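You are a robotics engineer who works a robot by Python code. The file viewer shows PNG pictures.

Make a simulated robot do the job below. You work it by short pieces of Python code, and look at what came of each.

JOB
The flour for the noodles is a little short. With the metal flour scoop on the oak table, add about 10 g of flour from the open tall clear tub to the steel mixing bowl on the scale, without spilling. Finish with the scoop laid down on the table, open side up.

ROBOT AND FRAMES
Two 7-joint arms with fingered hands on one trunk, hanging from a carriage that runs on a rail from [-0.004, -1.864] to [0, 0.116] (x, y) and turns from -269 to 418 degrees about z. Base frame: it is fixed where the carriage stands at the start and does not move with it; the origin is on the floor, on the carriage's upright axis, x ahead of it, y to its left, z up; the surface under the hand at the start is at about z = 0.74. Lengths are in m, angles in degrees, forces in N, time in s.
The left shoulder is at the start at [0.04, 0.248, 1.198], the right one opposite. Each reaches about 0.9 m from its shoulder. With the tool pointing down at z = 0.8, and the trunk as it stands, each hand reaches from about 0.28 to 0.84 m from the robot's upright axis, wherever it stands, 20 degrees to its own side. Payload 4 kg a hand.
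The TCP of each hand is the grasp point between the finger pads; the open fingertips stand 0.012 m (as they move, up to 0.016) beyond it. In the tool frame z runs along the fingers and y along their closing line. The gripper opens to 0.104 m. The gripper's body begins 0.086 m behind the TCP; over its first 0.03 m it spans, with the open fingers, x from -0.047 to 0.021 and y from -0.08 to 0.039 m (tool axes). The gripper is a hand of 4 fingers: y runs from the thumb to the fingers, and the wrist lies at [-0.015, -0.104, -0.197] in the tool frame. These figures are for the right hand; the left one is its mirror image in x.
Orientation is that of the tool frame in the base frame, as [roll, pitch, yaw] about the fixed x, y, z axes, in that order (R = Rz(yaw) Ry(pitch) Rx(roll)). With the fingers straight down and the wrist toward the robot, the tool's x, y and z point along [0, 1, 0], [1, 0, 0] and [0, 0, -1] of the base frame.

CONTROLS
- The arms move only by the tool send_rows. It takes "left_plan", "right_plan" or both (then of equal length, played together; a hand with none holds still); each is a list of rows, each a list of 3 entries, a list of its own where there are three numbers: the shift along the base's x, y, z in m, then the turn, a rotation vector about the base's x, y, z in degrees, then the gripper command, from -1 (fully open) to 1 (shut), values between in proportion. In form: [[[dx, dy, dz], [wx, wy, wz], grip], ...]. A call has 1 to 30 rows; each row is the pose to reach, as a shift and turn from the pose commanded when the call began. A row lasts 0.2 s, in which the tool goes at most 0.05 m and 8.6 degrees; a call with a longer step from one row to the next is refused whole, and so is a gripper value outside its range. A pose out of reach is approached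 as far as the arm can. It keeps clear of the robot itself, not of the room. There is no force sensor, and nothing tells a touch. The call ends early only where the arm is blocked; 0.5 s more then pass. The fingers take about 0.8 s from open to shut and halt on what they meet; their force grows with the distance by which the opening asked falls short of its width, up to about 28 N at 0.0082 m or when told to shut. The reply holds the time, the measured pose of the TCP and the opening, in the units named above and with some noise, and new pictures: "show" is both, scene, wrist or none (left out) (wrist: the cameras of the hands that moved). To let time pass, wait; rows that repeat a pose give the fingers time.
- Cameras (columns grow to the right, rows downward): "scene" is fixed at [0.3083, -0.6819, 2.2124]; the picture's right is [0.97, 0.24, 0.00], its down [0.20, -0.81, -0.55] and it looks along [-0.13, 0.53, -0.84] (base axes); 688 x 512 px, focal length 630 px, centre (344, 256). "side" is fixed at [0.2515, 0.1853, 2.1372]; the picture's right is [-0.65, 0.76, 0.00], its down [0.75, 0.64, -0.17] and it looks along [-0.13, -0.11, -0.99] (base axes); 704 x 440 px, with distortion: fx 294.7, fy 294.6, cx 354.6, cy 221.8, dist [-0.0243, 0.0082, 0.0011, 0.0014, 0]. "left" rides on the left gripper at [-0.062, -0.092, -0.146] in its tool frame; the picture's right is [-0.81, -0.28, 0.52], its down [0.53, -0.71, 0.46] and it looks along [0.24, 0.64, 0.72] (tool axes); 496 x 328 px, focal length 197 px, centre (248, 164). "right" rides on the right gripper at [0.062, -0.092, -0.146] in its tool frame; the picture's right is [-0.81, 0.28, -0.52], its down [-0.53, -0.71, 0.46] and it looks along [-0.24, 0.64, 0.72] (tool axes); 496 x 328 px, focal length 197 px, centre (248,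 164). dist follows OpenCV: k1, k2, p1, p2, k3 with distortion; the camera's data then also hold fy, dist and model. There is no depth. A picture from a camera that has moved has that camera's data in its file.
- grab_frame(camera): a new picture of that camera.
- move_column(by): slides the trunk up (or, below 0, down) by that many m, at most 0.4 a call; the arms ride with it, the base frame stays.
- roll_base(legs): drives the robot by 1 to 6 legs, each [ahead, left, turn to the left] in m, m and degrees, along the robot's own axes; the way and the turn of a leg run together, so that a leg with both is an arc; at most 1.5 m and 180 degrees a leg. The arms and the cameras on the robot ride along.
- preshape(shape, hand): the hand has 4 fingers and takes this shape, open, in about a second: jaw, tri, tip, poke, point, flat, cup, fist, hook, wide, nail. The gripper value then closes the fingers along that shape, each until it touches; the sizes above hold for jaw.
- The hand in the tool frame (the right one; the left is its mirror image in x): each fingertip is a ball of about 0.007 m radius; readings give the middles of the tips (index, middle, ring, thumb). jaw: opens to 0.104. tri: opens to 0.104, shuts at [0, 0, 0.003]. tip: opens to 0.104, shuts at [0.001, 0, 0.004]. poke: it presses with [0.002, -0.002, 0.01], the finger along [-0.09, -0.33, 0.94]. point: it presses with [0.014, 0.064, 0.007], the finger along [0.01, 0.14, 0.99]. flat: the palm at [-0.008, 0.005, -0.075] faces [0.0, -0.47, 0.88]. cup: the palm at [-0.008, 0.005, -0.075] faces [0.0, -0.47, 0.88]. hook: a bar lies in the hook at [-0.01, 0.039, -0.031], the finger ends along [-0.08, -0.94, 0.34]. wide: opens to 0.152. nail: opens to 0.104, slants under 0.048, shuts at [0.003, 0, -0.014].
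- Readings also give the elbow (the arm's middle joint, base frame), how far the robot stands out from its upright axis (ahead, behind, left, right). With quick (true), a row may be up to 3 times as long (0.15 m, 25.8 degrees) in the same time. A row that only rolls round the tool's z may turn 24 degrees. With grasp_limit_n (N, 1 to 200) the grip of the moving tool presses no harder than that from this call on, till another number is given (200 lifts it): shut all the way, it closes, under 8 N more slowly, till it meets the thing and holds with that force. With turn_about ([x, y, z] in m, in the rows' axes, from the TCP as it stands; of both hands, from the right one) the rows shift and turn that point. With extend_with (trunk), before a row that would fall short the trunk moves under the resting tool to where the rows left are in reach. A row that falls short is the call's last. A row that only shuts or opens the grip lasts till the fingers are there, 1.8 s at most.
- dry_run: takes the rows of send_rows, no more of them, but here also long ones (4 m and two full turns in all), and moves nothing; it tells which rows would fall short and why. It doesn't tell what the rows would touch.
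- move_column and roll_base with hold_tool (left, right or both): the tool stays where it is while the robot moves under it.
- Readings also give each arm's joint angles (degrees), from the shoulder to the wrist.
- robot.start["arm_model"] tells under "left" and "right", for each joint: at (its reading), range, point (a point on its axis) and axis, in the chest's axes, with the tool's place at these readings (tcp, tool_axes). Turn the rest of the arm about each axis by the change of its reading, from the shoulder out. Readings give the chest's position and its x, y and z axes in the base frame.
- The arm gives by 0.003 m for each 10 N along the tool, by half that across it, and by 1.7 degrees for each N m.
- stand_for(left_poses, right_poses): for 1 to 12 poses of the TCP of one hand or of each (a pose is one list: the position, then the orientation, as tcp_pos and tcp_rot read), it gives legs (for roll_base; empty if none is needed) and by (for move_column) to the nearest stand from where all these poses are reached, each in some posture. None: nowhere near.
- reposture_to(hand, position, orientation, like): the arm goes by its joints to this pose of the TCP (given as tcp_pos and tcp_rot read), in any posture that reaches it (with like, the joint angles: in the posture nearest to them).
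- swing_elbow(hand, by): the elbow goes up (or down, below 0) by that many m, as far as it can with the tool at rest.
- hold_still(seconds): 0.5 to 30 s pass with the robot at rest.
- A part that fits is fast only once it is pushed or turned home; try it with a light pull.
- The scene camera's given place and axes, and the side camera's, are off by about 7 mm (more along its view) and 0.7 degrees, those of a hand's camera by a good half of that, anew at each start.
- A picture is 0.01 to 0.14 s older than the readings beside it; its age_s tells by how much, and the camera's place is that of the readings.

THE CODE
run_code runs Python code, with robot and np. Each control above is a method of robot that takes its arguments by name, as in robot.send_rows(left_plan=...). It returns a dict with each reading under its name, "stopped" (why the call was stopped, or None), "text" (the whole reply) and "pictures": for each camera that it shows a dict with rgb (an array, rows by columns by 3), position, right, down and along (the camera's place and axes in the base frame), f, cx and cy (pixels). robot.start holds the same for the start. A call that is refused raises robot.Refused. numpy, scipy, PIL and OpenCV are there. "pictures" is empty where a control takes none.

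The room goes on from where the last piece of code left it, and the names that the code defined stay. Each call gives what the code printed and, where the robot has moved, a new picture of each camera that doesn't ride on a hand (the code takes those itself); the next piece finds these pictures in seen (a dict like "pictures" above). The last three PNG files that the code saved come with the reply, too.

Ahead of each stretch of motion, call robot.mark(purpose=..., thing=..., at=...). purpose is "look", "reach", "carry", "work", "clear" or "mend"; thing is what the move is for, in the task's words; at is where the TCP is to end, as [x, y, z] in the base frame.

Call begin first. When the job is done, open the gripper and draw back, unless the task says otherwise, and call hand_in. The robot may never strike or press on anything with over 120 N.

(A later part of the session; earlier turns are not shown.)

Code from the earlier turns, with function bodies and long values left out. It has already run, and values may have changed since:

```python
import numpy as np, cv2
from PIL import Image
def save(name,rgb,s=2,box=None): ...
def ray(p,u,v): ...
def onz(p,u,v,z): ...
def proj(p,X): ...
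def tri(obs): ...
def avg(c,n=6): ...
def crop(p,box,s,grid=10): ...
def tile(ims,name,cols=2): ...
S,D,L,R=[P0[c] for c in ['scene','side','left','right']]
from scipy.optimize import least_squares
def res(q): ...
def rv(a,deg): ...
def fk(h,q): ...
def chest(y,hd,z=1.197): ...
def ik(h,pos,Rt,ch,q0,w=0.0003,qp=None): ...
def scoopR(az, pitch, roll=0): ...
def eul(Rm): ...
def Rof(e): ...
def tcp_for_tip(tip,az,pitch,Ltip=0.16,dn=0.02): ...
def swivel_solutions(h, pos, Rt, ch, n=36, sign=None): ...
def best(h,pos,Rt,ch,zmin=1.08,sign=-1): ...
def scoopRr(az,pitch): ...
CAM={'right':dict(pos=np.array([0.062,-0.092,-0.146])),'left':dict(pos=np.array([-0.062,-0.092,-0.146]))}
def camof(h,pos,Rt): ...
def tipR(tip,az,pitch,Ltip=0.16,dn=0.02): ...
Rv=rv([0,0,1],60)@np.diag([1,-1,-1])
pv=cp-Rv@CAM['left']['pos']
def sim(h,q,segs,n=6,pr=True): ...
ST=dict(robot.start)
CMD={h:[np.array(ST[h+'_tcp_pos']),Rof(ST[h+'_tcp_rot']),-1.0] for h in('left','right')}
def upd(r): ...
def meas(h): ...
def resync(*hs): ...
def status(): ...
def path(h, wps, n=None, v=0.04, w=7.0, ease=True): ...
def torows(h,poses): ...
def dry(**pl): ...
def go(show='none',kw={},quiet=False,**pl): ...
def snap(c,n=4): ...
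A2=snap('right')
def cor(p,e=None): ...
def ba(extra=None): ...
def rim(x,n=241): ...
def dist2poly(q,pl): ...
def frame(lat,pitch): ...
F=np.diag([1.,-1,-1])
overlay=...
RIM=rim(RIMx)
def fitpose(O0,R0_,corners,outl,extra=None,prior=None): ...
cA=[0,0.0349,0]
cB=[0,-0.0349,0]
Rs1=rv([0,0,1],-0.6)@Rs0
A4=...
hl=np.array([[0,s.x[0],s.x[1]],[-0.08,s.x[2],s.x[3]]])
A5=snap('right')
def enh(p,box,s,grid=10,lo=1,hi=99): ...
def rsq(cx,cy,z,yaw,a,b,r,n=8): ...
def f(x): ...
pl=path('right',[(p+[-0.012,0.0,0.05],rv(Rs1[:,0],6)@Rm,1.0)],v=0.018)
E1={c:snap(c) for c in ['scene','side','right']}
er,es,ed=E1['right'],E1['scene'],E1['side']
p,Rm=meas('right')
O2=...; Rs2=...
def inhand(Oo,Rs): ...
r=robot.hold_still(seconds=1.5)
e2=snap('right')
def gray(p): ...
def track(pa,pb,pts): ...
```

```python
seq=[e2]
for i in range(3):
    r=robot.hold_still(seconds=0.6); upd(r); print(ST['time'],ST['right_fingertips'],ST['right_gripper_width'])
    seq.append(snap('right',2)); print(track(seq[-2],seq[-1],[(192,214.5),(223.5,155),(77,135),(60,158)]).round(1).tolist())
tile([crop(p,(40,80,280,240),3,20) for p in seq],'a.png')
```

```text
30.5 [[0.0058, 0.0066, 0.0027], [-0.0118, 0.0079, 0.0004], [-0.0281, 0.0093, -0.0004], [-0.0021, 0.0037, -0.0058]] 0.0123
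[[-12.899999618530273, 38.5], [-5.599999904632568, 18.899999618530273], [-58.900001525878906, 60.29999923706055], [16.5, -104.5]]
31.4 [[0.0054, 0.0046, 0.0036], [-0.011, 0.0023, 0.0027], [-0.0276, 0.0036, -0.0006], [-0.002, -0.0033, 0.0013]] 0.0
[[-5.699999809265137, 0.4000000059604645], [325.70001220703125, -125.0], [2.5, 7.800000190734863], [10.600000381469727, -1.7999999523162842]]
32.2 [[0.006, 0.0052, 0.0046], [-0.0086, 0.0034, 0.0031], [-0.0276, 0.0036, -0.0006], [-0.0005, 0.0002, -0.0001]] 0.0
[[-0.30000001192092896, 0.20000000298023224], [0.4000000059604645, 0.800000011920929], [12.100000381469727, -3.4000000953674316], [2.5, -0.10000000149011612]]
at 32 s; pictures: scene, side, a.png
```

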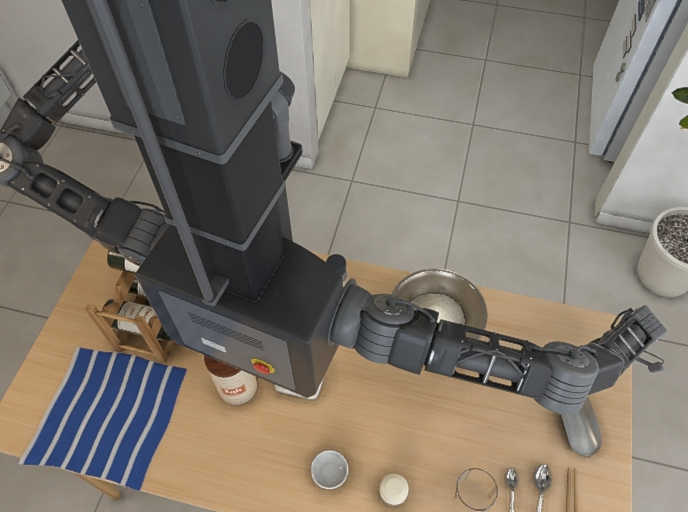

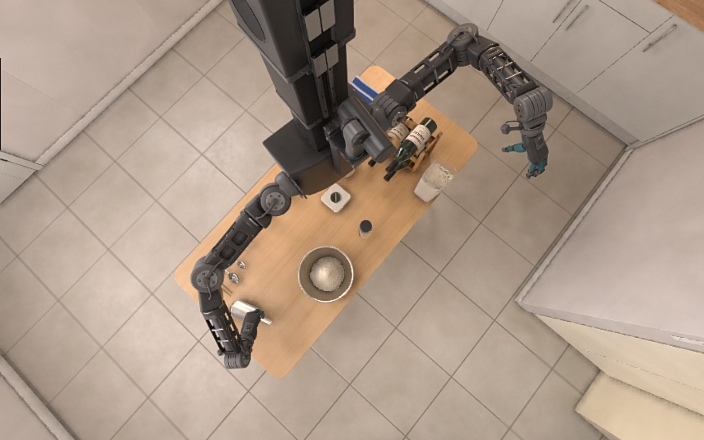

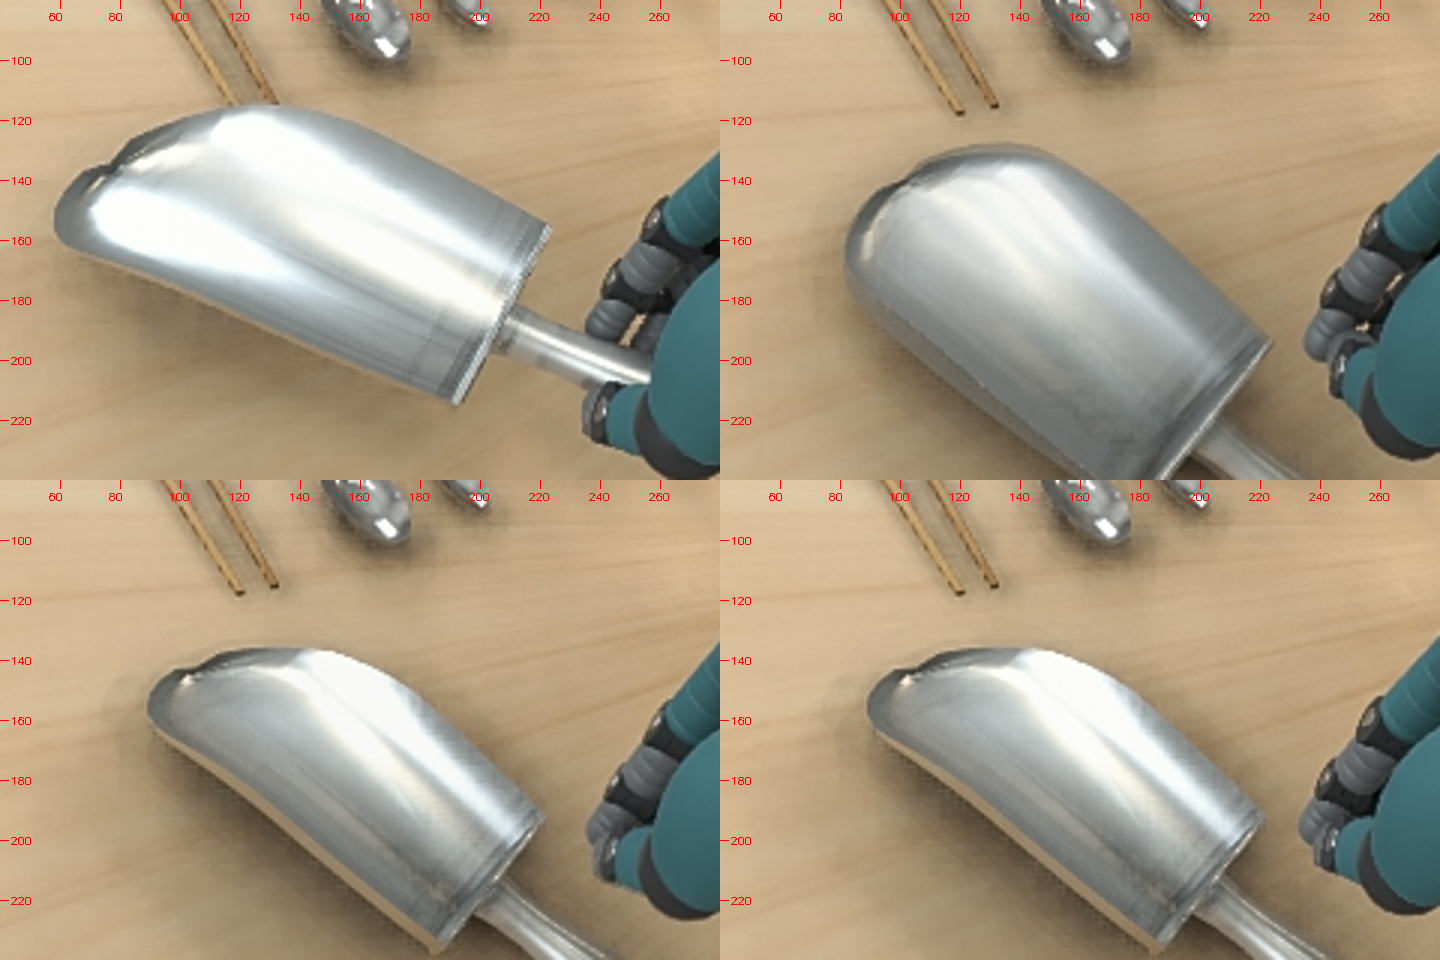

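```python
G1={c:snap(c) for c in ['scene','side','right']}
def toolray(p,u,v,x):
    st=p['state']; h=p['cam']; pp=np.array(st[h+'_tcp_pos']); Rm=Rof(st[h+'_tcp_rot'])
    o,d=ray(cor(p),u,v); o=Rm.T@(o-pp); d=Rm.T@d; return o+d*(x-o[0])/d[0]
print('A4 idx DIP',toolray(A4,250,160.5,0.014),'PIP',toolray(A4,263.5,145,0.016),'tip',toolray(A4,247.5,175.5,0.006),'thumb IP',toolray(A4,231.5,235,0.009))
print('A5 idx DIP',toolray(A5,248,172.5,0.012),'PIP',toolray(A5,261,154.5,0.015),'thumb IP',toolray(A5,237.5,213,0.010))
tile([crop(A4,(210,110,330,260),5),crop(A5,(210,110,330,260),5),crop(G1['right'],(210,110,330,260),5)],'a.png',3)
Image.fromarray(crop(G1['right'],(70,120,290,290),6,10)).save('b.png')
tile([crop(G1['scene'],(545,370,645,480),7),crop(G1['side'],(215,285,285,345),10)],'c.png')
```

```text
A4 idx DIP [ 0.014   0.0378 -0.0101] PIP [ 0.016   0.0386 -0.0363] tip [0.006  0.031  0.0039] thumb IP [ 0.009  -0.0401 -0.0169]
A5 idx DIP [ 0.012   0.0239 -0.0086] PIP [ 0.015   0.0293 -0.033 ] thumb IP [ 0.01   -0.0212 -0.0135]
at 32 s; pictures: a.png, b.png, c.png
```

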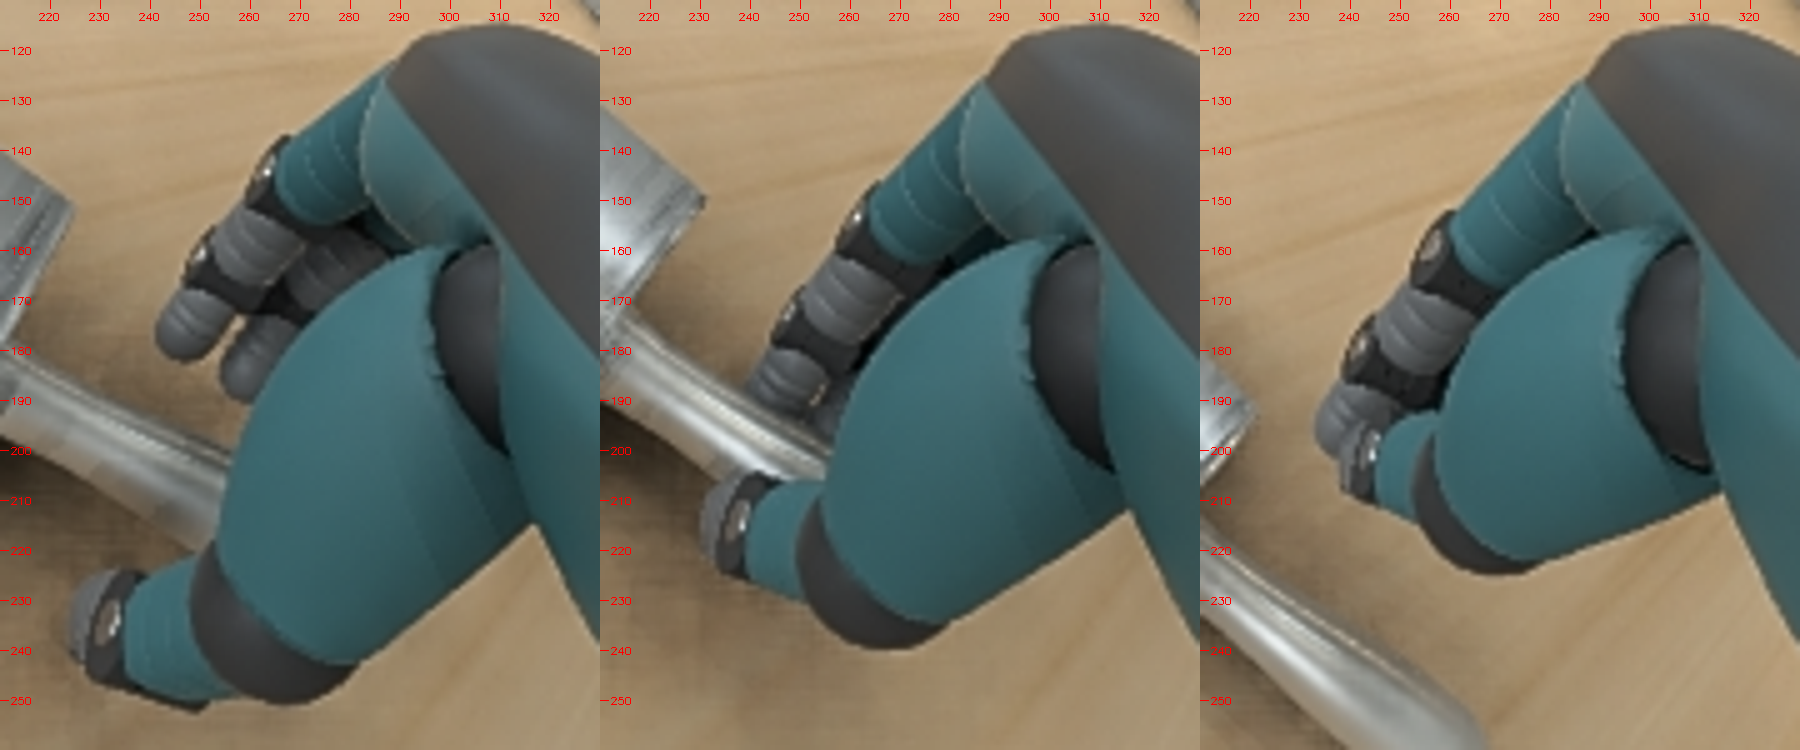

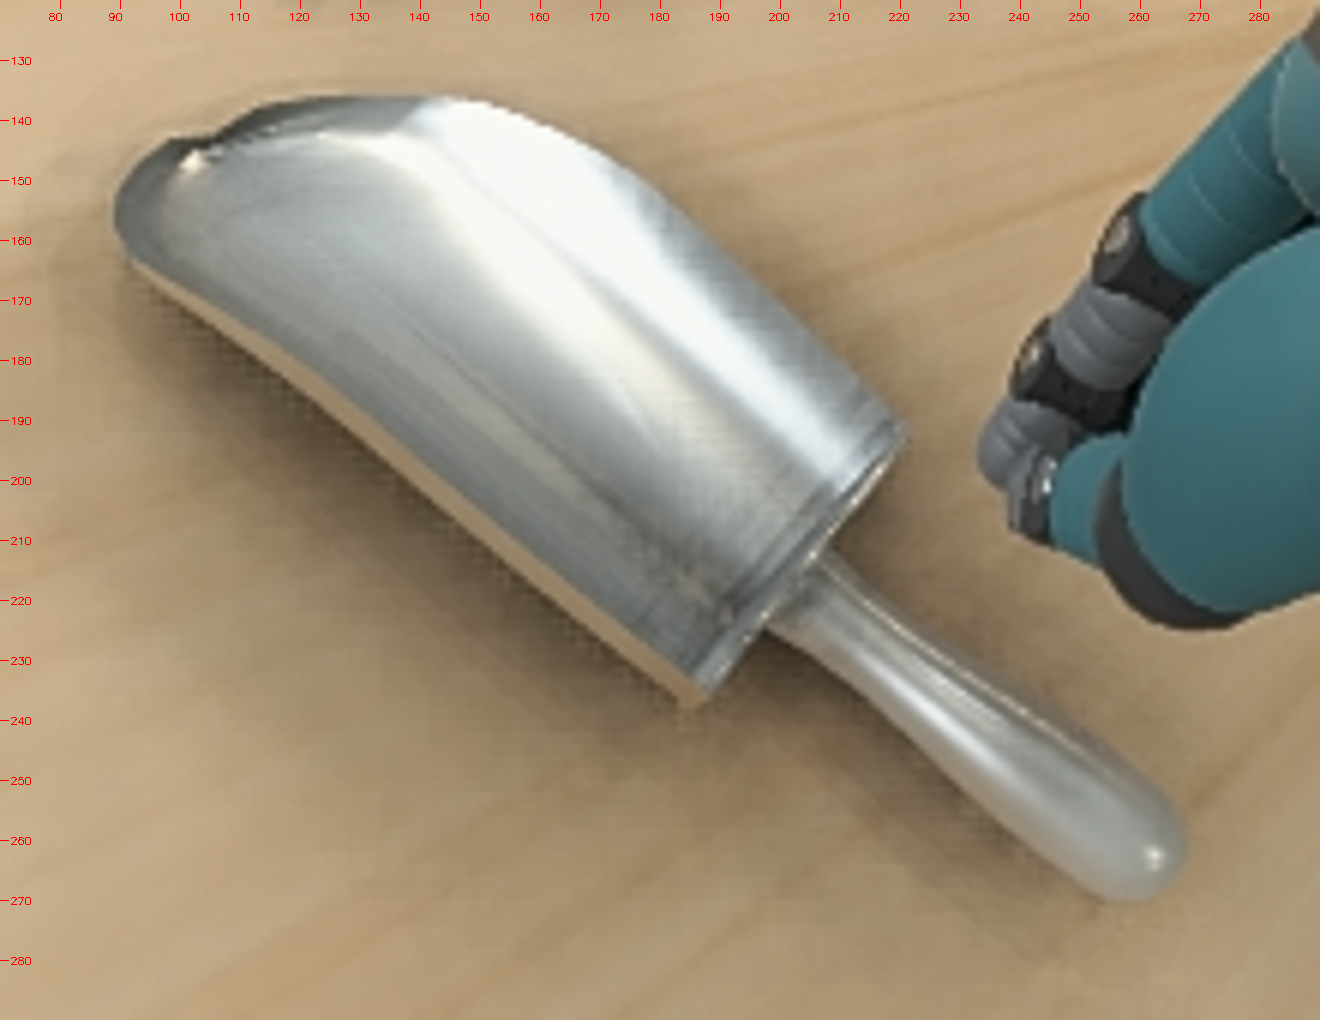

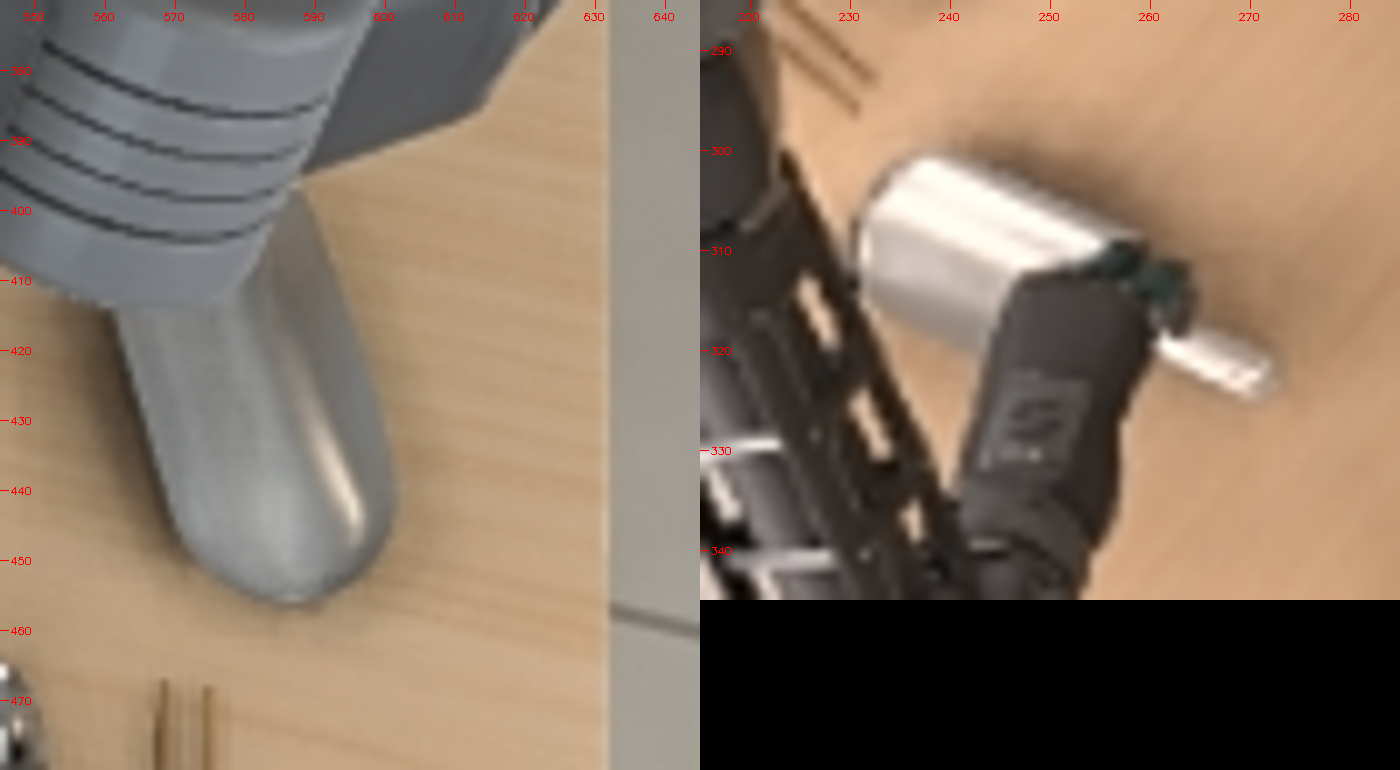

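```python
gr,gs,gd=G1['right'],G1['scene'],G1['side']
O3,Rs3=fitpose(np.array([0.695,-0.04,0.774]),rv([0,0,1],-70),[(gr,cA,(187.3,235.3)),(gr,cB,(221.3,191.7))],
 [(gr,[(200,170),(180,152.5),(160,140.5),(145,136),(130,136),(115,138),(98,143),(92,148),(89,155),(91,162),(120,178.5),(160,210)]),
  (gs,[(590,401),(595,413),(600,428),(601.7,440),(599.5,449),(593,454.5),(586,456.3),(578,454),(572,448.5),(567,435),(563,420)]),(gd,[(252,305.7),(244,302.3),(237,300.2),(232.5,303.5),(230,309)])])
print(O3,eul(Rs3),O3+hl@Rs3.T)
robot.mark(purpose='mend',thing='metal flour scoop',at=list(map(float,CMD['right'][0])))
r=robot.preshape(shape='hook',hand='right'); upd(r); CMD['right'][2]=-1.0; status(); print(ST['right_fingertips'])
H1=snap('right')
Image.fromarray(overlay(H1,[(O3+RIM@Rs3.T,(255,0,0)),(O3+hl@Rs3.T,(0,255,0))],3)).save('a.png')
```

```text
res [ 0.7 -1.5  0.9 -0.6 -0.8 -0.9 -0.3  0.   0.8 -0.1 -0.9  1.  -0.4 -2.1  1.6  1.7  0.4 -0.4 -0.6  0.  -0.2  0.3  0.1 -0.6 -0.6 -0.3 -0.4  0.3  0.5  0.1  0.3
  0.4]
[ 0.7039 -0.0335  0.7777] [ 12.2064   0.8197 -70.5468] [[ 0.7073 -0.0322  0.7658]
 [ 0.6786  0.0424  0.7749]]
t 33.9 stopped None base [-0.0009, -0.1757, 80.6] chest [-0.0013, -0.1754, 1.2009]
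left [-0.3651  0.3544  1.2187] [180.0, 0.0, 170.6] w 0.1035 q [13.7, 101.3, 13.8, 109.9, 96.6, -77.3, 22.8] elb [-0.5528, -0.0314, 1.278] err [-0.0004 -0.0002  0.    ] [0. 0. 0.]
right [ 0.6878 -0.019   0.8176] [176.6, -0.1, -56.4] w 0.0399 q [61.6, 85.5, -93.5, 63.6, -62.6, 98.8, 19.2] elb [0.5756, -0.1781, 1.1754] err [-0.0001 -0.0009 -0.0002] [-0.  -0.2  0.2]
[[0.0084, 0.0353, -0.0157], [-0.0098, 0.0412, -0.0075], [-0.0288, 0.034, -0.0159], [0.0474, 0.0492, -0.0422]]
at 34 s; pictures: scene, side, a.png
```

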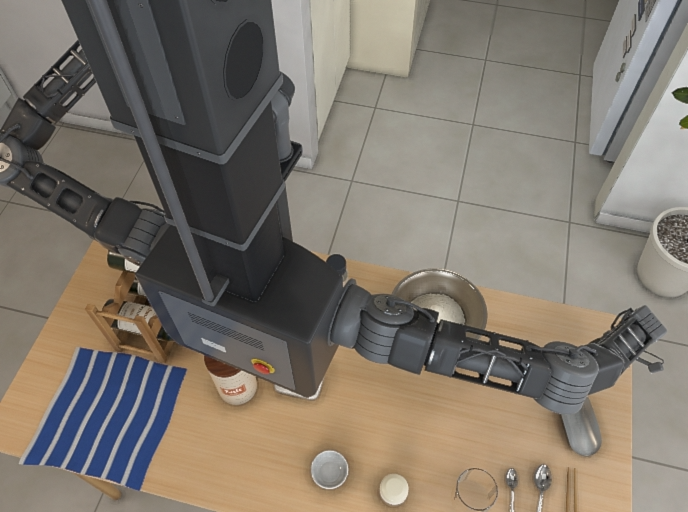

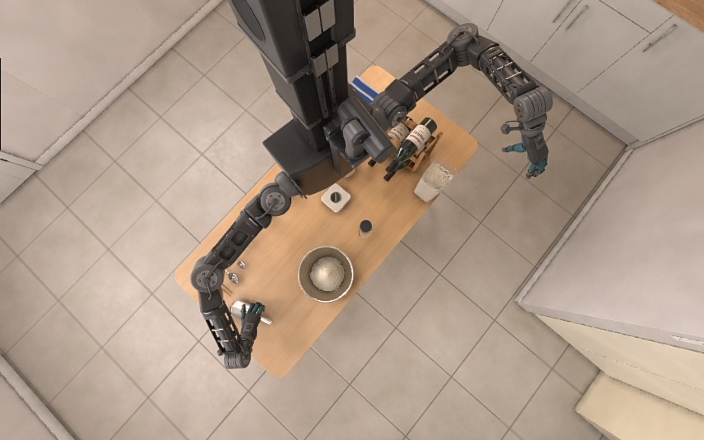

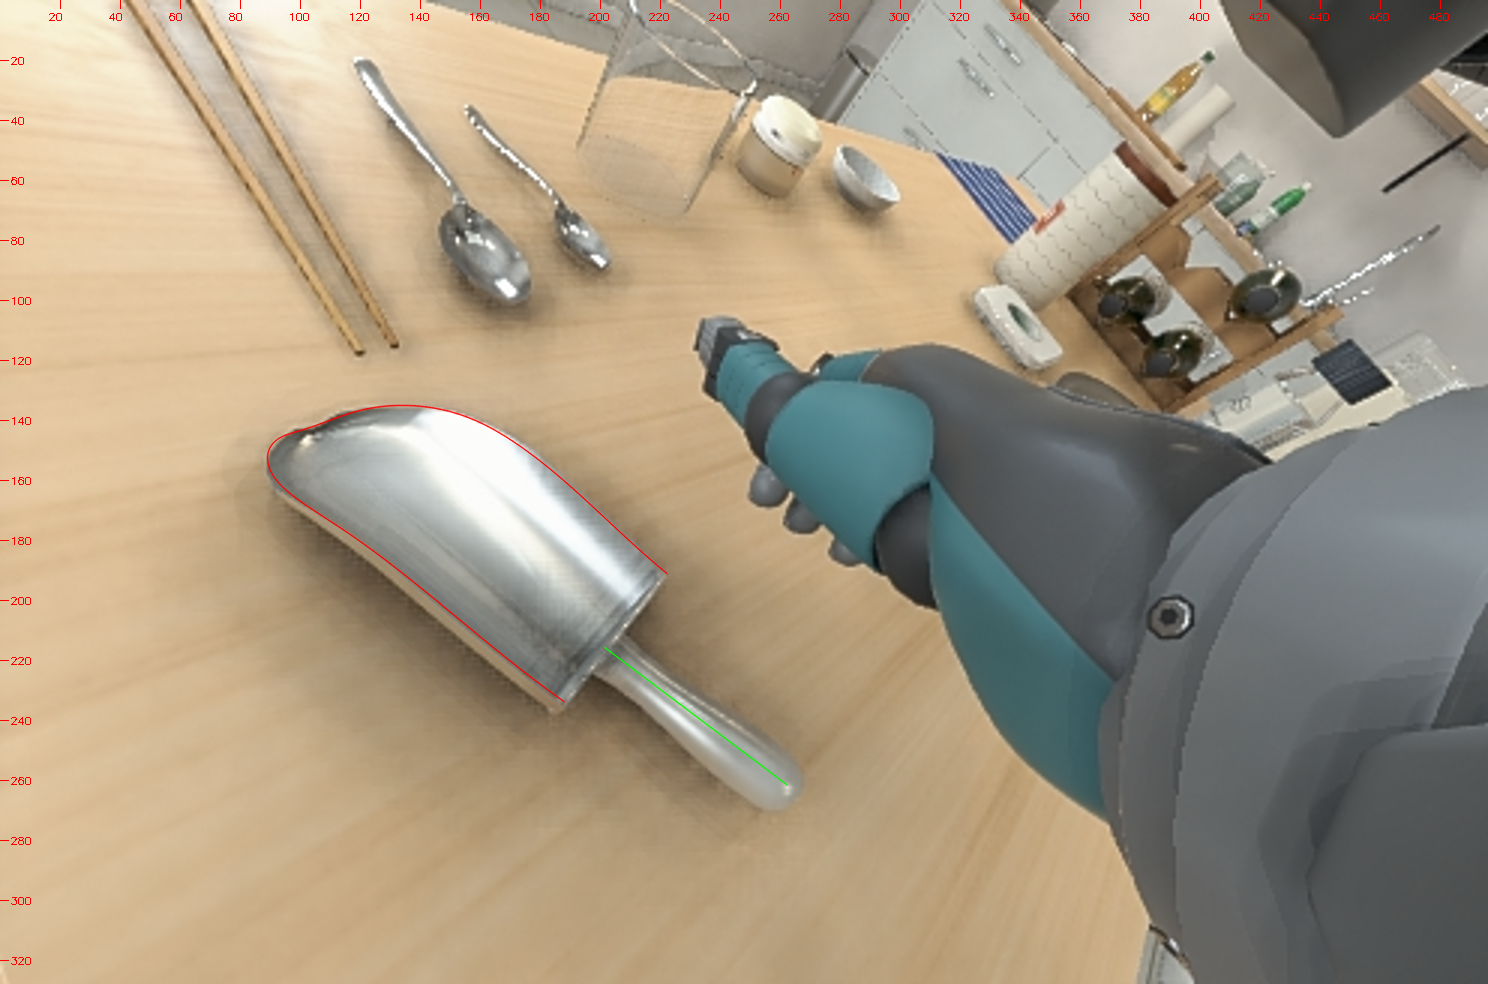

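```python
p,Rm,_=CMD['right']; HS=[H1]
robot.mark(purpose='mend',thing='metal flour scoop',at=list(map(float,p)))
for g in (-0.35,0.3,1.0):
    r=go(right=[(p,Rm,g)],quiet=True); print(g,ST['time'],ST['right_gripper_width'],ST['right_fingertips']); HS.append(snap('right',1))
tile([crop(q,(210,90,340,230),5) for q in HS],'a.png')
```

```text
-0.35 34.8 0.0273 [[0.0078, 0.0173, -0.0254], [-0.0101, 0.0184, -0.0208], [-0.0286, 0.0144, -0.0255], [0.0502, 0.0477, -0.0414]]
0.3 35.6 0.0143 [[0.0065, 0.0076, -0.0389], [-0.0099, 0.0087, -0.0349], [-0.0272, 0.0051, -0.0398], [0.0482, 0.0488, -0.0416]]
1.0 37.0 0.0003 [[0.0073, 0.0034, -0.0545], [-0.0101, 0.0029, -0.0525], [-0.0267, -0.0006, -0.0565], [0.0414, 0.0527, -0.0432]]
at 37 s; pictures: scene, side, a.png
```

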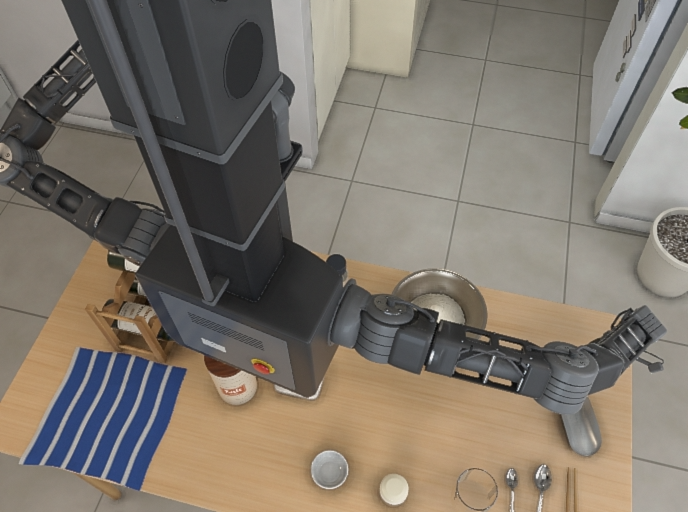

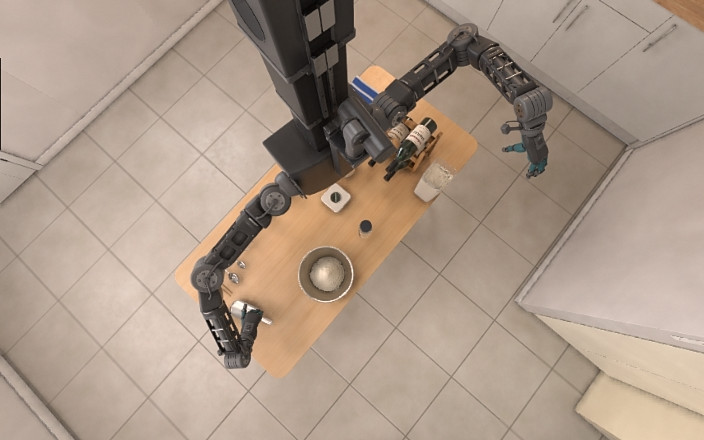

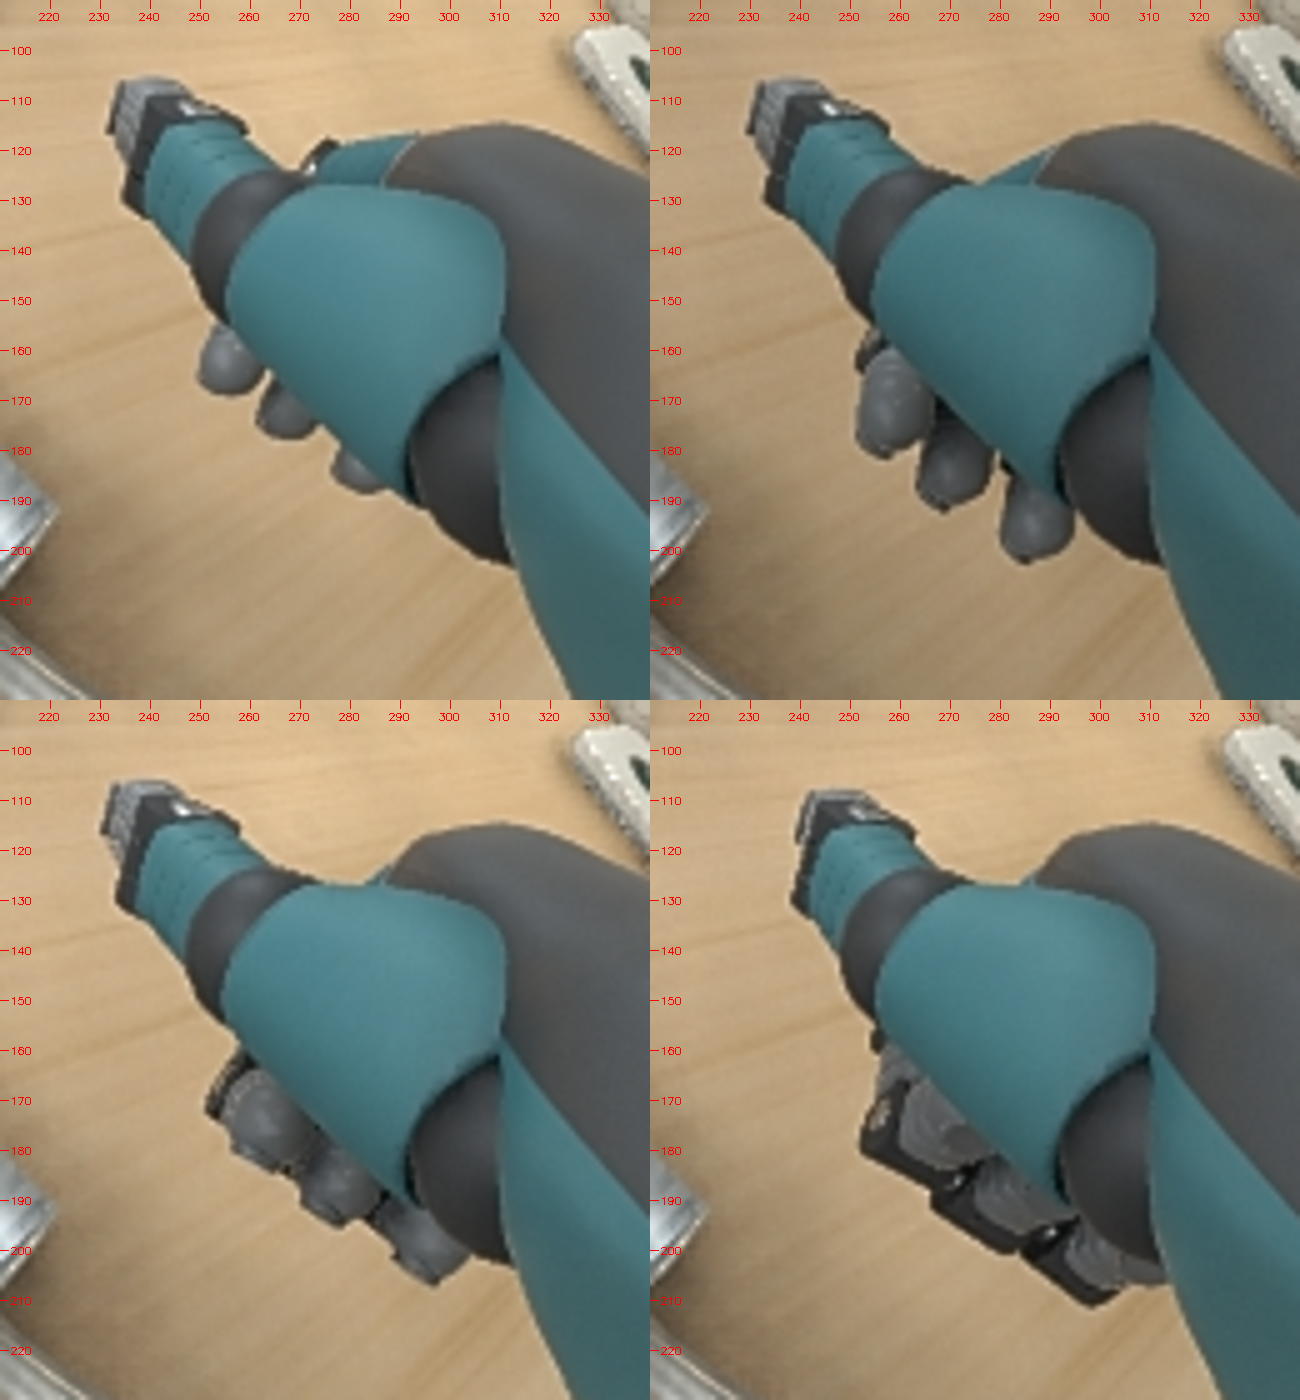

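```python
pts={'S':[(389,305),(436,269),(487.5,315),(440,355),(400,280.5),(410,343),(470,281)],'D':[(298.3,274),(326,245.7),(353.8,274),(326,302.3)],'L':[(469,208),(495,171),(495,260),(475,236)],'A':[(320,107),(331,96.3)]}
def res(q):
    o=[]
    for k,l in pts.items():
        p=cor({'S':S,'D':D,'L':L,'A':A2}[k]); t=np.linspace(0,2*np.pi,200)
        pl=proj(p,np.c_[q[0]+q[3]*np.cos(t),q[1]+q[3]*np.sin(t),np.full(200,q[2])]); o+=[dist2poly(np.array(x),pl) for x in l]
    return o
f=least_squares(res,[0.35,0.09,0.85,0.12],x_scale=0.01); BOWL=f.x; print('bowl',BOWL,np.round(f.fun,1))
# handle of the scoop where it lies now
def f2(x):
    o=[]
    for p,l in [(gr,[(203,218.5),(230,238.5),(257,260)]),(gd,[(263,319.5),(270,322.7)])]:
        pa,pb=proj(cor(p),O3+(hl+[[0,x[0],x[1]],[0,x[2],x[1]]])@Rs3.T); n=np.array([-(pb-pa)[1],(pb-pa)[0]]); n/=np.linalg.norm(n)
        o+=[(np.array(q)-pa)@n for q in l]
    return np.r_[o,x/0.002]
s=least_squares(f2,[0,0,0]); print(s.x,s.fun.round(1)); HW=O3+(hl+[[0,s.x[0],s.x[1]],[0,s.x[2],s.x[1]]])@Rs3.T; print(HW)
sd=HW[0]-HW[1]; azs=np.degrees(np.arctan2(sd[1],sd[0])); print(azs,np.degrees(np.arctan2(-sd[2],np.hypot(*sd[:2]))))
def dagR(az,pitch,roll):
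    # right tool frame, scoop toward tool -x; roll>0 leans the hand back toward its wrist
    return rv([0,0,1],az)@rv([0,1,0],pitch)@rv([1,0,0],roll)@np.diag([-1.,1,-1])
Rk=dagR(azs,3,25); print(Rk)
tipsH=np.array([[0.0084,0.0353,-0.0157],[-0.0098,0.0412,-0.0085],[-0.0288,0.034,-0.0159],[0.0474,0.0492,-0.0422]])
sv=rv([0,0,1],azs)@[1,0,0]; lv=rv([0,0,1],azs)@[0,1,0]
tw=tipsH@Rk.T; print('tips s,l,z',np.c_[tw@sv,tw@lv,tw[:,2]])
ZT=0.7425
pk=HW[0]+sv*(-0.028-tw[2]@sv)+lv*(0.004-tw[2]@lv); pk[2]=ZT+0.008-tw[1,2]; print('pk',pk,eul(Rk))
for n,loc in [('cam',CAM['right']['pos']),('wrist',[-0.015,-0.104,-0.197])]:
    X=pk+Rk@np.array(loc); print(n,X,np.hypot(*(X[:2]-BOWL[:2]))-BOWL[3])
ch=chest(-0.1757,80.6,1.2)
for q,m,e in swivel_solutions('right',pk,Rk,ch,18): 
    if m>10: print(q.round(),round(m),e.round(2))
```

```text
bowl [0.352  0.0898 0.8399 0.1211] [ 0.7 -0.5 -0.5 -0.2  1.4 -1.6 -0.2 -0.4  0.3  0.4 -0.2 -0.6  1.6 -0.8  0.3  1.  -0.7]
[ 0.0004 -0.0012  0.001 ] [ 0.2 -0.2  0.5 -0.1  0.   0.2 -0.6  0.5]
[[ 0.7078 -0.032   0.7647]
 [ 0.6797  0.0428  0.7739]]
-69.37985123159771 6.605612140809253
[[-0.3517  0.856   0.3788]
 [ 0.9347  0.2985  0.1932]
 [ 0.0523  0.422  -0.9051]]
tips s,l,z [[-0.0069  0.0254  0.0295]
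 [ 0.0111  0.0337  0.0246]
 [ 0.0303  0.0241  0.0272]
 [-0.0442  0.0268  0.0614]]
pk [0.6685 0.0155 0.7259] [155.      -3.     110.6201]
cam [0.5114 0.0176 0.8233] 0.05390732427813137
wrist [ 0.5101 -0.0676  0.8596] 0.10204577576112707
[-50.  43.  16. 110. 152.  54. -74.] 12 [ 0.45 -0.37  1.03]
[-50.  43.  16. 110. -28. -54. 106.] 16 [ 0.45 -0.37  1.03]
[-44.  27.  23. 110. 151.  46. -92.] 13 [ 0.38 -0.37  0.98]
[-44.  27.  23. 110. -29. -46.  88.] 22 [ 0.38 -0.37  0.98]
[ -35.   12.   31.  110.  154.   39. -113.] 10 [ 0.31 -0.35  0.93]
[-35.  12.  31. 110. -26. -39.  67.] 31 [ 0.31 -0.35  0.93]
[-26.  -2.  41. 110. -18. -33.  42.] 21 [ 0.24 -0.3   0.9 ]
[  69.   -6.  135.  110. -153.   57.   72.] 11 [0.29 0.12 1.06]
[  69.   -6.  135.  110.   27.  -57. -108.] 12 [0.29 0.12 1.06]
at 37 s; pictures: none, as the robot has not moved
```

```python
for hd in (80.6,60,40):
    print('hd',hd)
    for q,m,e in swivel_solutions('right',pk,Rk,chest(-0.1757,hd,1.2),24,1):
        if q[4]<0 : print(q.round(),round(m),e.round(2))
def tipD(tip,az,pitch,roll=28):
    Rt=dagR(az,pitch-3,roll); Rs=rv([0,0,1],az)@rv([0,1,0],pitch)
    hc=np.array(tip)-Rs@np.array([0.129+0.056,0,-0.028+0.0066])
    return hc-Rt@np.array([0,0.016,-0.055]),Rt
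def bestf(h,pos,Rt,ch,zmin):
    s=[(q,min(m,q[5]-20),e) for q,m,e in swivel_solutions(h,pos,Rt,ch,24,1) if e[2]>zmin and q[4]<0 and q[2]<30]
    return max(s,key=lambda x:x[1]) if s else (None,-1,None)
print('tub')
for az in [0,90]:
  res_=[]
  for y in [-0.175,-0.3,-0.45]:
    for hd in [90,110,130,150,170]:
        ch=chest(y,hd,1.2)
        bs=[bestf('right',*tipD([-0.264,0.187,zz],az,pt),ch,1.08) for pt,zz in [(-10,1.06),(52,0.93)]]
        res_.append((min(b[1] for b in bs),y,hd,bs))
  res_.sort(key=lambda r:-r[0])
  for r in res_[:7]:
    if r[0]>0: print(az,round(r[0]),r[1:3],[b[0].round() for b in r[3]])
print('bowl')
for y in [-0.05,-0.175,-0.3]:
    for hd in [10,30,50]:
        ch=chest(y,hd)
        mb={az:round(min(bestf('right',*tipD([0.35,0.09,0.87],az,pt),ch,1.0)[1] for pt in (0,50))) for az in (-30,0,30,60)}
        print(y,hd,mb,round(best('left',pv,Rv,ch,1.0,-1)[1]))
```

```text
hd 80.6
[  51.  -19.  117.  110. -151.   47.   94.] 4 [0.21 0.07 0.99]
[  62.  -12.  128.  110. -151.   53.   81.] 11 [0.25 0.1  1.03]
[  72.   -3.  138.  110. -154.   58.   68.] 9 [0.3  0.12 1.08]
[  79.    7.  146.  110. -157.   63.   56.] 1 [0.36 0.12 1.12]
hd 60
[  83.  -18.  141.  101. -153.   50.   50.] 5 [0.32 0.04 1.14]
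hd 40
tub
0 13 (-0.3, 150) [array([ 109.,   11., -130.,   82., -115.,  102.,  -63.]), array([ 114.,   34., -129.,  118., -145.,  102.,   -1.])]
0 11 (-0.45, 170) [array([ 110.,   59., -128.,   94., -138.,  102.,  -73.]), array([ -25.,  136.,  -11.,  123., -147.,   75.,   13.])]
0 11 (-0.3, 130) [array([  87.,  -11., -101.,   53., -148.,  104.,  -87.]), array([ 116.,    4., -129.,   99., -137.,   86.,   -0.])]
0 10 (-0.175, 150) [array([ 117.,   -8., -137.,   83.,  -92.,  100.,  -52.]), array([ 124.,    8., -132.,  119., -120.,  104.,   17.])]
0 8 (-0.45, 150) [array([  96.,   26., -115.,   69., -138.,   96.,  -82.]), array([ 113.,   49., -130.,  106., -156.,   83.,  -13.])]
0 5 (-0.45, 130) [array([  83.,  -18.,  -94.,   15., -157.,   77., -102.]), array([ 110.,   14., -131.,   84., -146.,   70.,  -11.])]
0 3 (-0.3, 170) [array([ 122.,   36., -144.,  104., -112.,  105.,  -51.]), array([ -37.,  139.,   15.,  135., -135.,   99.,   17.])]
90 11 (-0.3, 90) [array([  73.,    7.,  -90.,  111., -139.,   33., -158.]), array([ 82.,   6., -93.,  85., -32.,  31., 161.])]
90 10 (-0.45, 90) [array([ 71.,   5., -82.,  86., -98.,  30., 154.]), array([ 80., -12., -84.,  37., -29.,  61., 147.])]
90 7 (-0.45, 130) [array([  53.,   58.,  -62.,  124., -135.,   34., -165.]), array([  91.,   59., -103.,   98.,  -12.,   30.,  146.])]
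90 4 (-0.45, 150) [array([ 107.,   95., -123.,  140., -155.,   26., -136.]), array([ 68.,  94., -81., 115., -15.,  27., 146.])]
90 3 (-0.3, 110) [array([  72.,   27.,  -89.,  125., -155.,   42., -140.]), array([  67.,   31.,  -76.,  105.,  -69.,   29., -169.])]
90 3 (-0.175, 90) [array([  76.,   -1.,  -98.,  124., -160.,   48., -131.]), array([  73.,    8.,  -89.,  107.,  -79.,   23., -156.])]
90 1 (-0.45, 110) [array([  82.,   32.,  -93.,  106., -124.,   21., -167.]), array([  88.,   25., -100.,   74.,  -11.,   40.,  145.])]
bowl
-0.05 10 {-30: -1, 0: -1, 30: 13, 60: 32} 35
-0.05 30 {-30: -1, 0: -1, 30: 3, 60: 18} 51
-0.05 50 {-30: -1, 0: -1, 30: -1, 60: 8} 40
-0.175 10 {-30: -1, 0: -1, 30: -1, 60: 29} 51
-0.175 30 {-30: -1, 0: -1, 30: 0, 60: 28} 66
-0.175 50 {-30: -1, 0: -1, 30: -1, 60: 15} 34
-0.3 10 {-30: -1, 0: -1, 30: 2, 60: 3} 57
-0.3 30 {-30: -1, 0: -1, 30: -1, 60: 31} 39
-0.3 50 {-30: -1, 0: -1, 30: 1, 60: 19} -1
at 37 s; pictures: none, as the robot has not moved
```

```python
for hd in (80.6,):
    print('hd',hd)
    for q,m,e in swivel_solutions('right',pk,Rk,chest(-0.1757,hd,1.2),30,-1): print(q.round(),round(m),e.round(2))
def bestf(h,pos,Rt,ch,zmin):
    s=[(q,min(m,-q[5]-10),e) for q,m,e in swivel_solutions(h,pos,Rt,ch,24,-1) if e[2]>zmin and q[2]<30]
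    return max(s,key=lambda x:x[1]) if s else (None,-1,None)
print('tub')
for az in [0,90]:
  res_=[]
  for y in [-0.175,-0.3,-0.45]:
    for hd in [90,110,130,150,170]:
        ch=chest(y,hd,1.2)
        bs=[bestf('right',*tipD([-0.264,0.187,zz],az,pt),ch,1.03) for pt,zz in [(-10,1.06),(52,0.93)]]
        res_.append((min(b[1] for b in bs),y,hd,bs))
  res_.sort(key=lambda r:-r[0])
  for r in res_[:7]:
    if r[0]>0: print(az,round(r[0]),r[1:3],[b[0].round() for b in r[3]])
print('bowl')
for y in [-0.05,-0.175,-0.3]:
    for hd in [10,30,50]:
        ch=chest(y,hd)
        mb={az:round(min(bestf('right',*tipD([0.35,0.09,0.87],az,pt),ch,1.0)[1] for pt in (0,50))) for az in (-30,0,30,60)}
        print(y,hd,mb,round(best('left',pv,Rv,ch,1.0,-1)[1]))
```

```text
hd 80.6
[-62.  76.   5. 110. -20. -67. 139.] 4 [ 0.55 -0.28  1.14]
[-59.  66.   8. 110. -23. -63. 129.] 7 [ 0.53 -0.32  1.11]
[-55.  56.  11. 110. -26. -60. 119.] 11 [ 0.5  -0.35  1.08]
[-52.  46.  15. 110. -28. -55. 109.] 14 [ 0.46 -0.37  1.04]
[-48.  37.  19. 110. -29. -51.  99.] 18 [ 0.42 -0.38  1.01]
[-44.  27.  23. 110. -29. -46.  88.] 22 [ 0.38 -0.37  0.98]
[-39.  18.  28. 110. -28. -42.  76.] 27 [ 0.34 -0.36  0.95]
[-34.   9.  33. 110. -25. -37.  63.] 32 [ 0.29 -0.34  0.92]
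[-28.   1.  39. 110. -20. -34.  48.] 24 [ 0.26 -0.31  0.9 ]
[-21.  -6.  45. 110. -13. -31.  31.] 17 [ 0.22 -0.27  0.89]
[-13. -13.  53. 110.  -5. -29.  12.] 10 [ 0.19 -0.22  0.88]
[ -4. -19.  62. 110.   5. -29.  -7.] 4 [ 0.17 -0.17  0.88]
[  6. -23.  72. 110.  13. -31. -26.] 0 [ 0.16 -0.12  0.89]
[ 49. -20. 115. 110.  29. -46. -83.] 3 [0.21 0.06 0.98]
[ 58. -15. 124. 110.  29. -51. -94.] 8 [0.24 0.09 1.02]
[  66.   -9.  132.  110.   28.  -55. -104.] 14 [0.27 0.11 1.05]
[  73.   -1.  139.  110.   26.  -59. -114.] 8 [0.31 0.12 1.08]
[  79.    7.  146.  110.   23.  -63. -124.] 1 [0.36 0.12 1.12]
tub
0 19 (-0.45, 150) [array([  96.,   26., -115.,   69.,   42.,  -96.,   98.]), array([ 74.,  56., -82., 106.,   6., -89., 144.])]
0 13 (-0.45, 170) [array([ 110.,   59., -128.,   94.,   42., -102.,  107.]), array([ -8.,  81.,  -1., 123.,   4., -92., 145.])]
0 11 (-0.3, 130) [array([  87.,  -11., -101.,   53.,   32., -104.,   93.]), array([  59.,   14.,  -69.,   99.,  -15., -100.,  128.])]
0 9 (-0.175, 150) [array([ 117.,   -8., -137.,   83.,   88., -100.,  128.]), array([ 124.,    8., -132.,  119.,   60., -104., -163.])]
0 5 (-0.45, 130) [array([ 83., -18., -94.,  15.,  23., -77.,  78.]), array([ 58.,  18., -58.,  84., -13., -79., 122.])]
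0 4 (-0.3, 150) [array([ 109.,   11., -130.,   82.,   65., -102.,  117.]), array([  49.,   37.,  -58.,  118.,  -16., -111.,  129.])]
0 3 (-0.3, 170) [array([ 122.,   36., -144.,  104.,   68., -105.,  129.]), array([ -37.,  139.,   15.,  135.,   45.,  -99., -163.])]
90 31 (-0.45, 110) [array([ 54.,  27., -62., 106.,  58., -41., -11.]), array([ 59.,  19., -53.,  74., 113., -56.,  -9.])]
90 28 (-0.3, 90) [array([ 61.,   6., -81., 111.,  43., -41.,   8.]), array([ 72.,   5., -81.,  85., 126., -38.,  -6.])]
90 20 (-0.175, 90) [array([ 76.,  -1., -98., 124.,  20., -48.,  49.]), array([ 61.,   6., -79., 107.,  89., -34.,  26.])]
90 20 (-0.45, 130) [array([ 53.,  58., -62., 124.,  45., -34.,  15.]), array([ 50.,  53., -50.,  98., 122., -42.,  -4.])]
90 19 (-0.3, 110) [array([  88.,   26., -102.,  125.,   19.,  -38.,   58.]), array([ 54.,  27., -61., 105.,  97., -40.,  16.])]
90 11 (-0.45, 90) [array([ 61.,   3., -70.,  86.,  73., -39., -30.]), array([ 80., -12., -84.,  37., 151., -61., -33.])]
90 11 (-0.175, 110) [array([  91.,   10., -106.,  133.,   11.,  -58.,   75.]), array([ 56.,  27., -73., 123.,  67., -32.,  49.])]
bowl
-0.05 10 {-30: 9, 0: 11, 30: 14, 60: 22} 35
-0.05 30 {-30: -1, 0: -1, 30: 3, 60: 18} 51
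-0.05 50 {-30: -1, 0: -1, 30: -1, 60: 8} 40
-0.175 10 {-30: 9, 0: 18, 30: 9, 60: 24} 51
-0.175 30 {-30: 18, 0: 16, 30: 10, 60: 28} 66
-0.175 50 {-30: 5, 0: 1, 30: 4, 60: 15} 34
-0.3 10 {-30: -1, 0: 12, 30: 12, 60: 3} 57
-0.3 30 {-30: 5, 0: 17, 30: 11, 60: 27} 39
-0.3 50 {-30: 24, 0: 21, 30: 14, 60: 29} -1
at 37 s; pictures: none, as the robot has not moved
```

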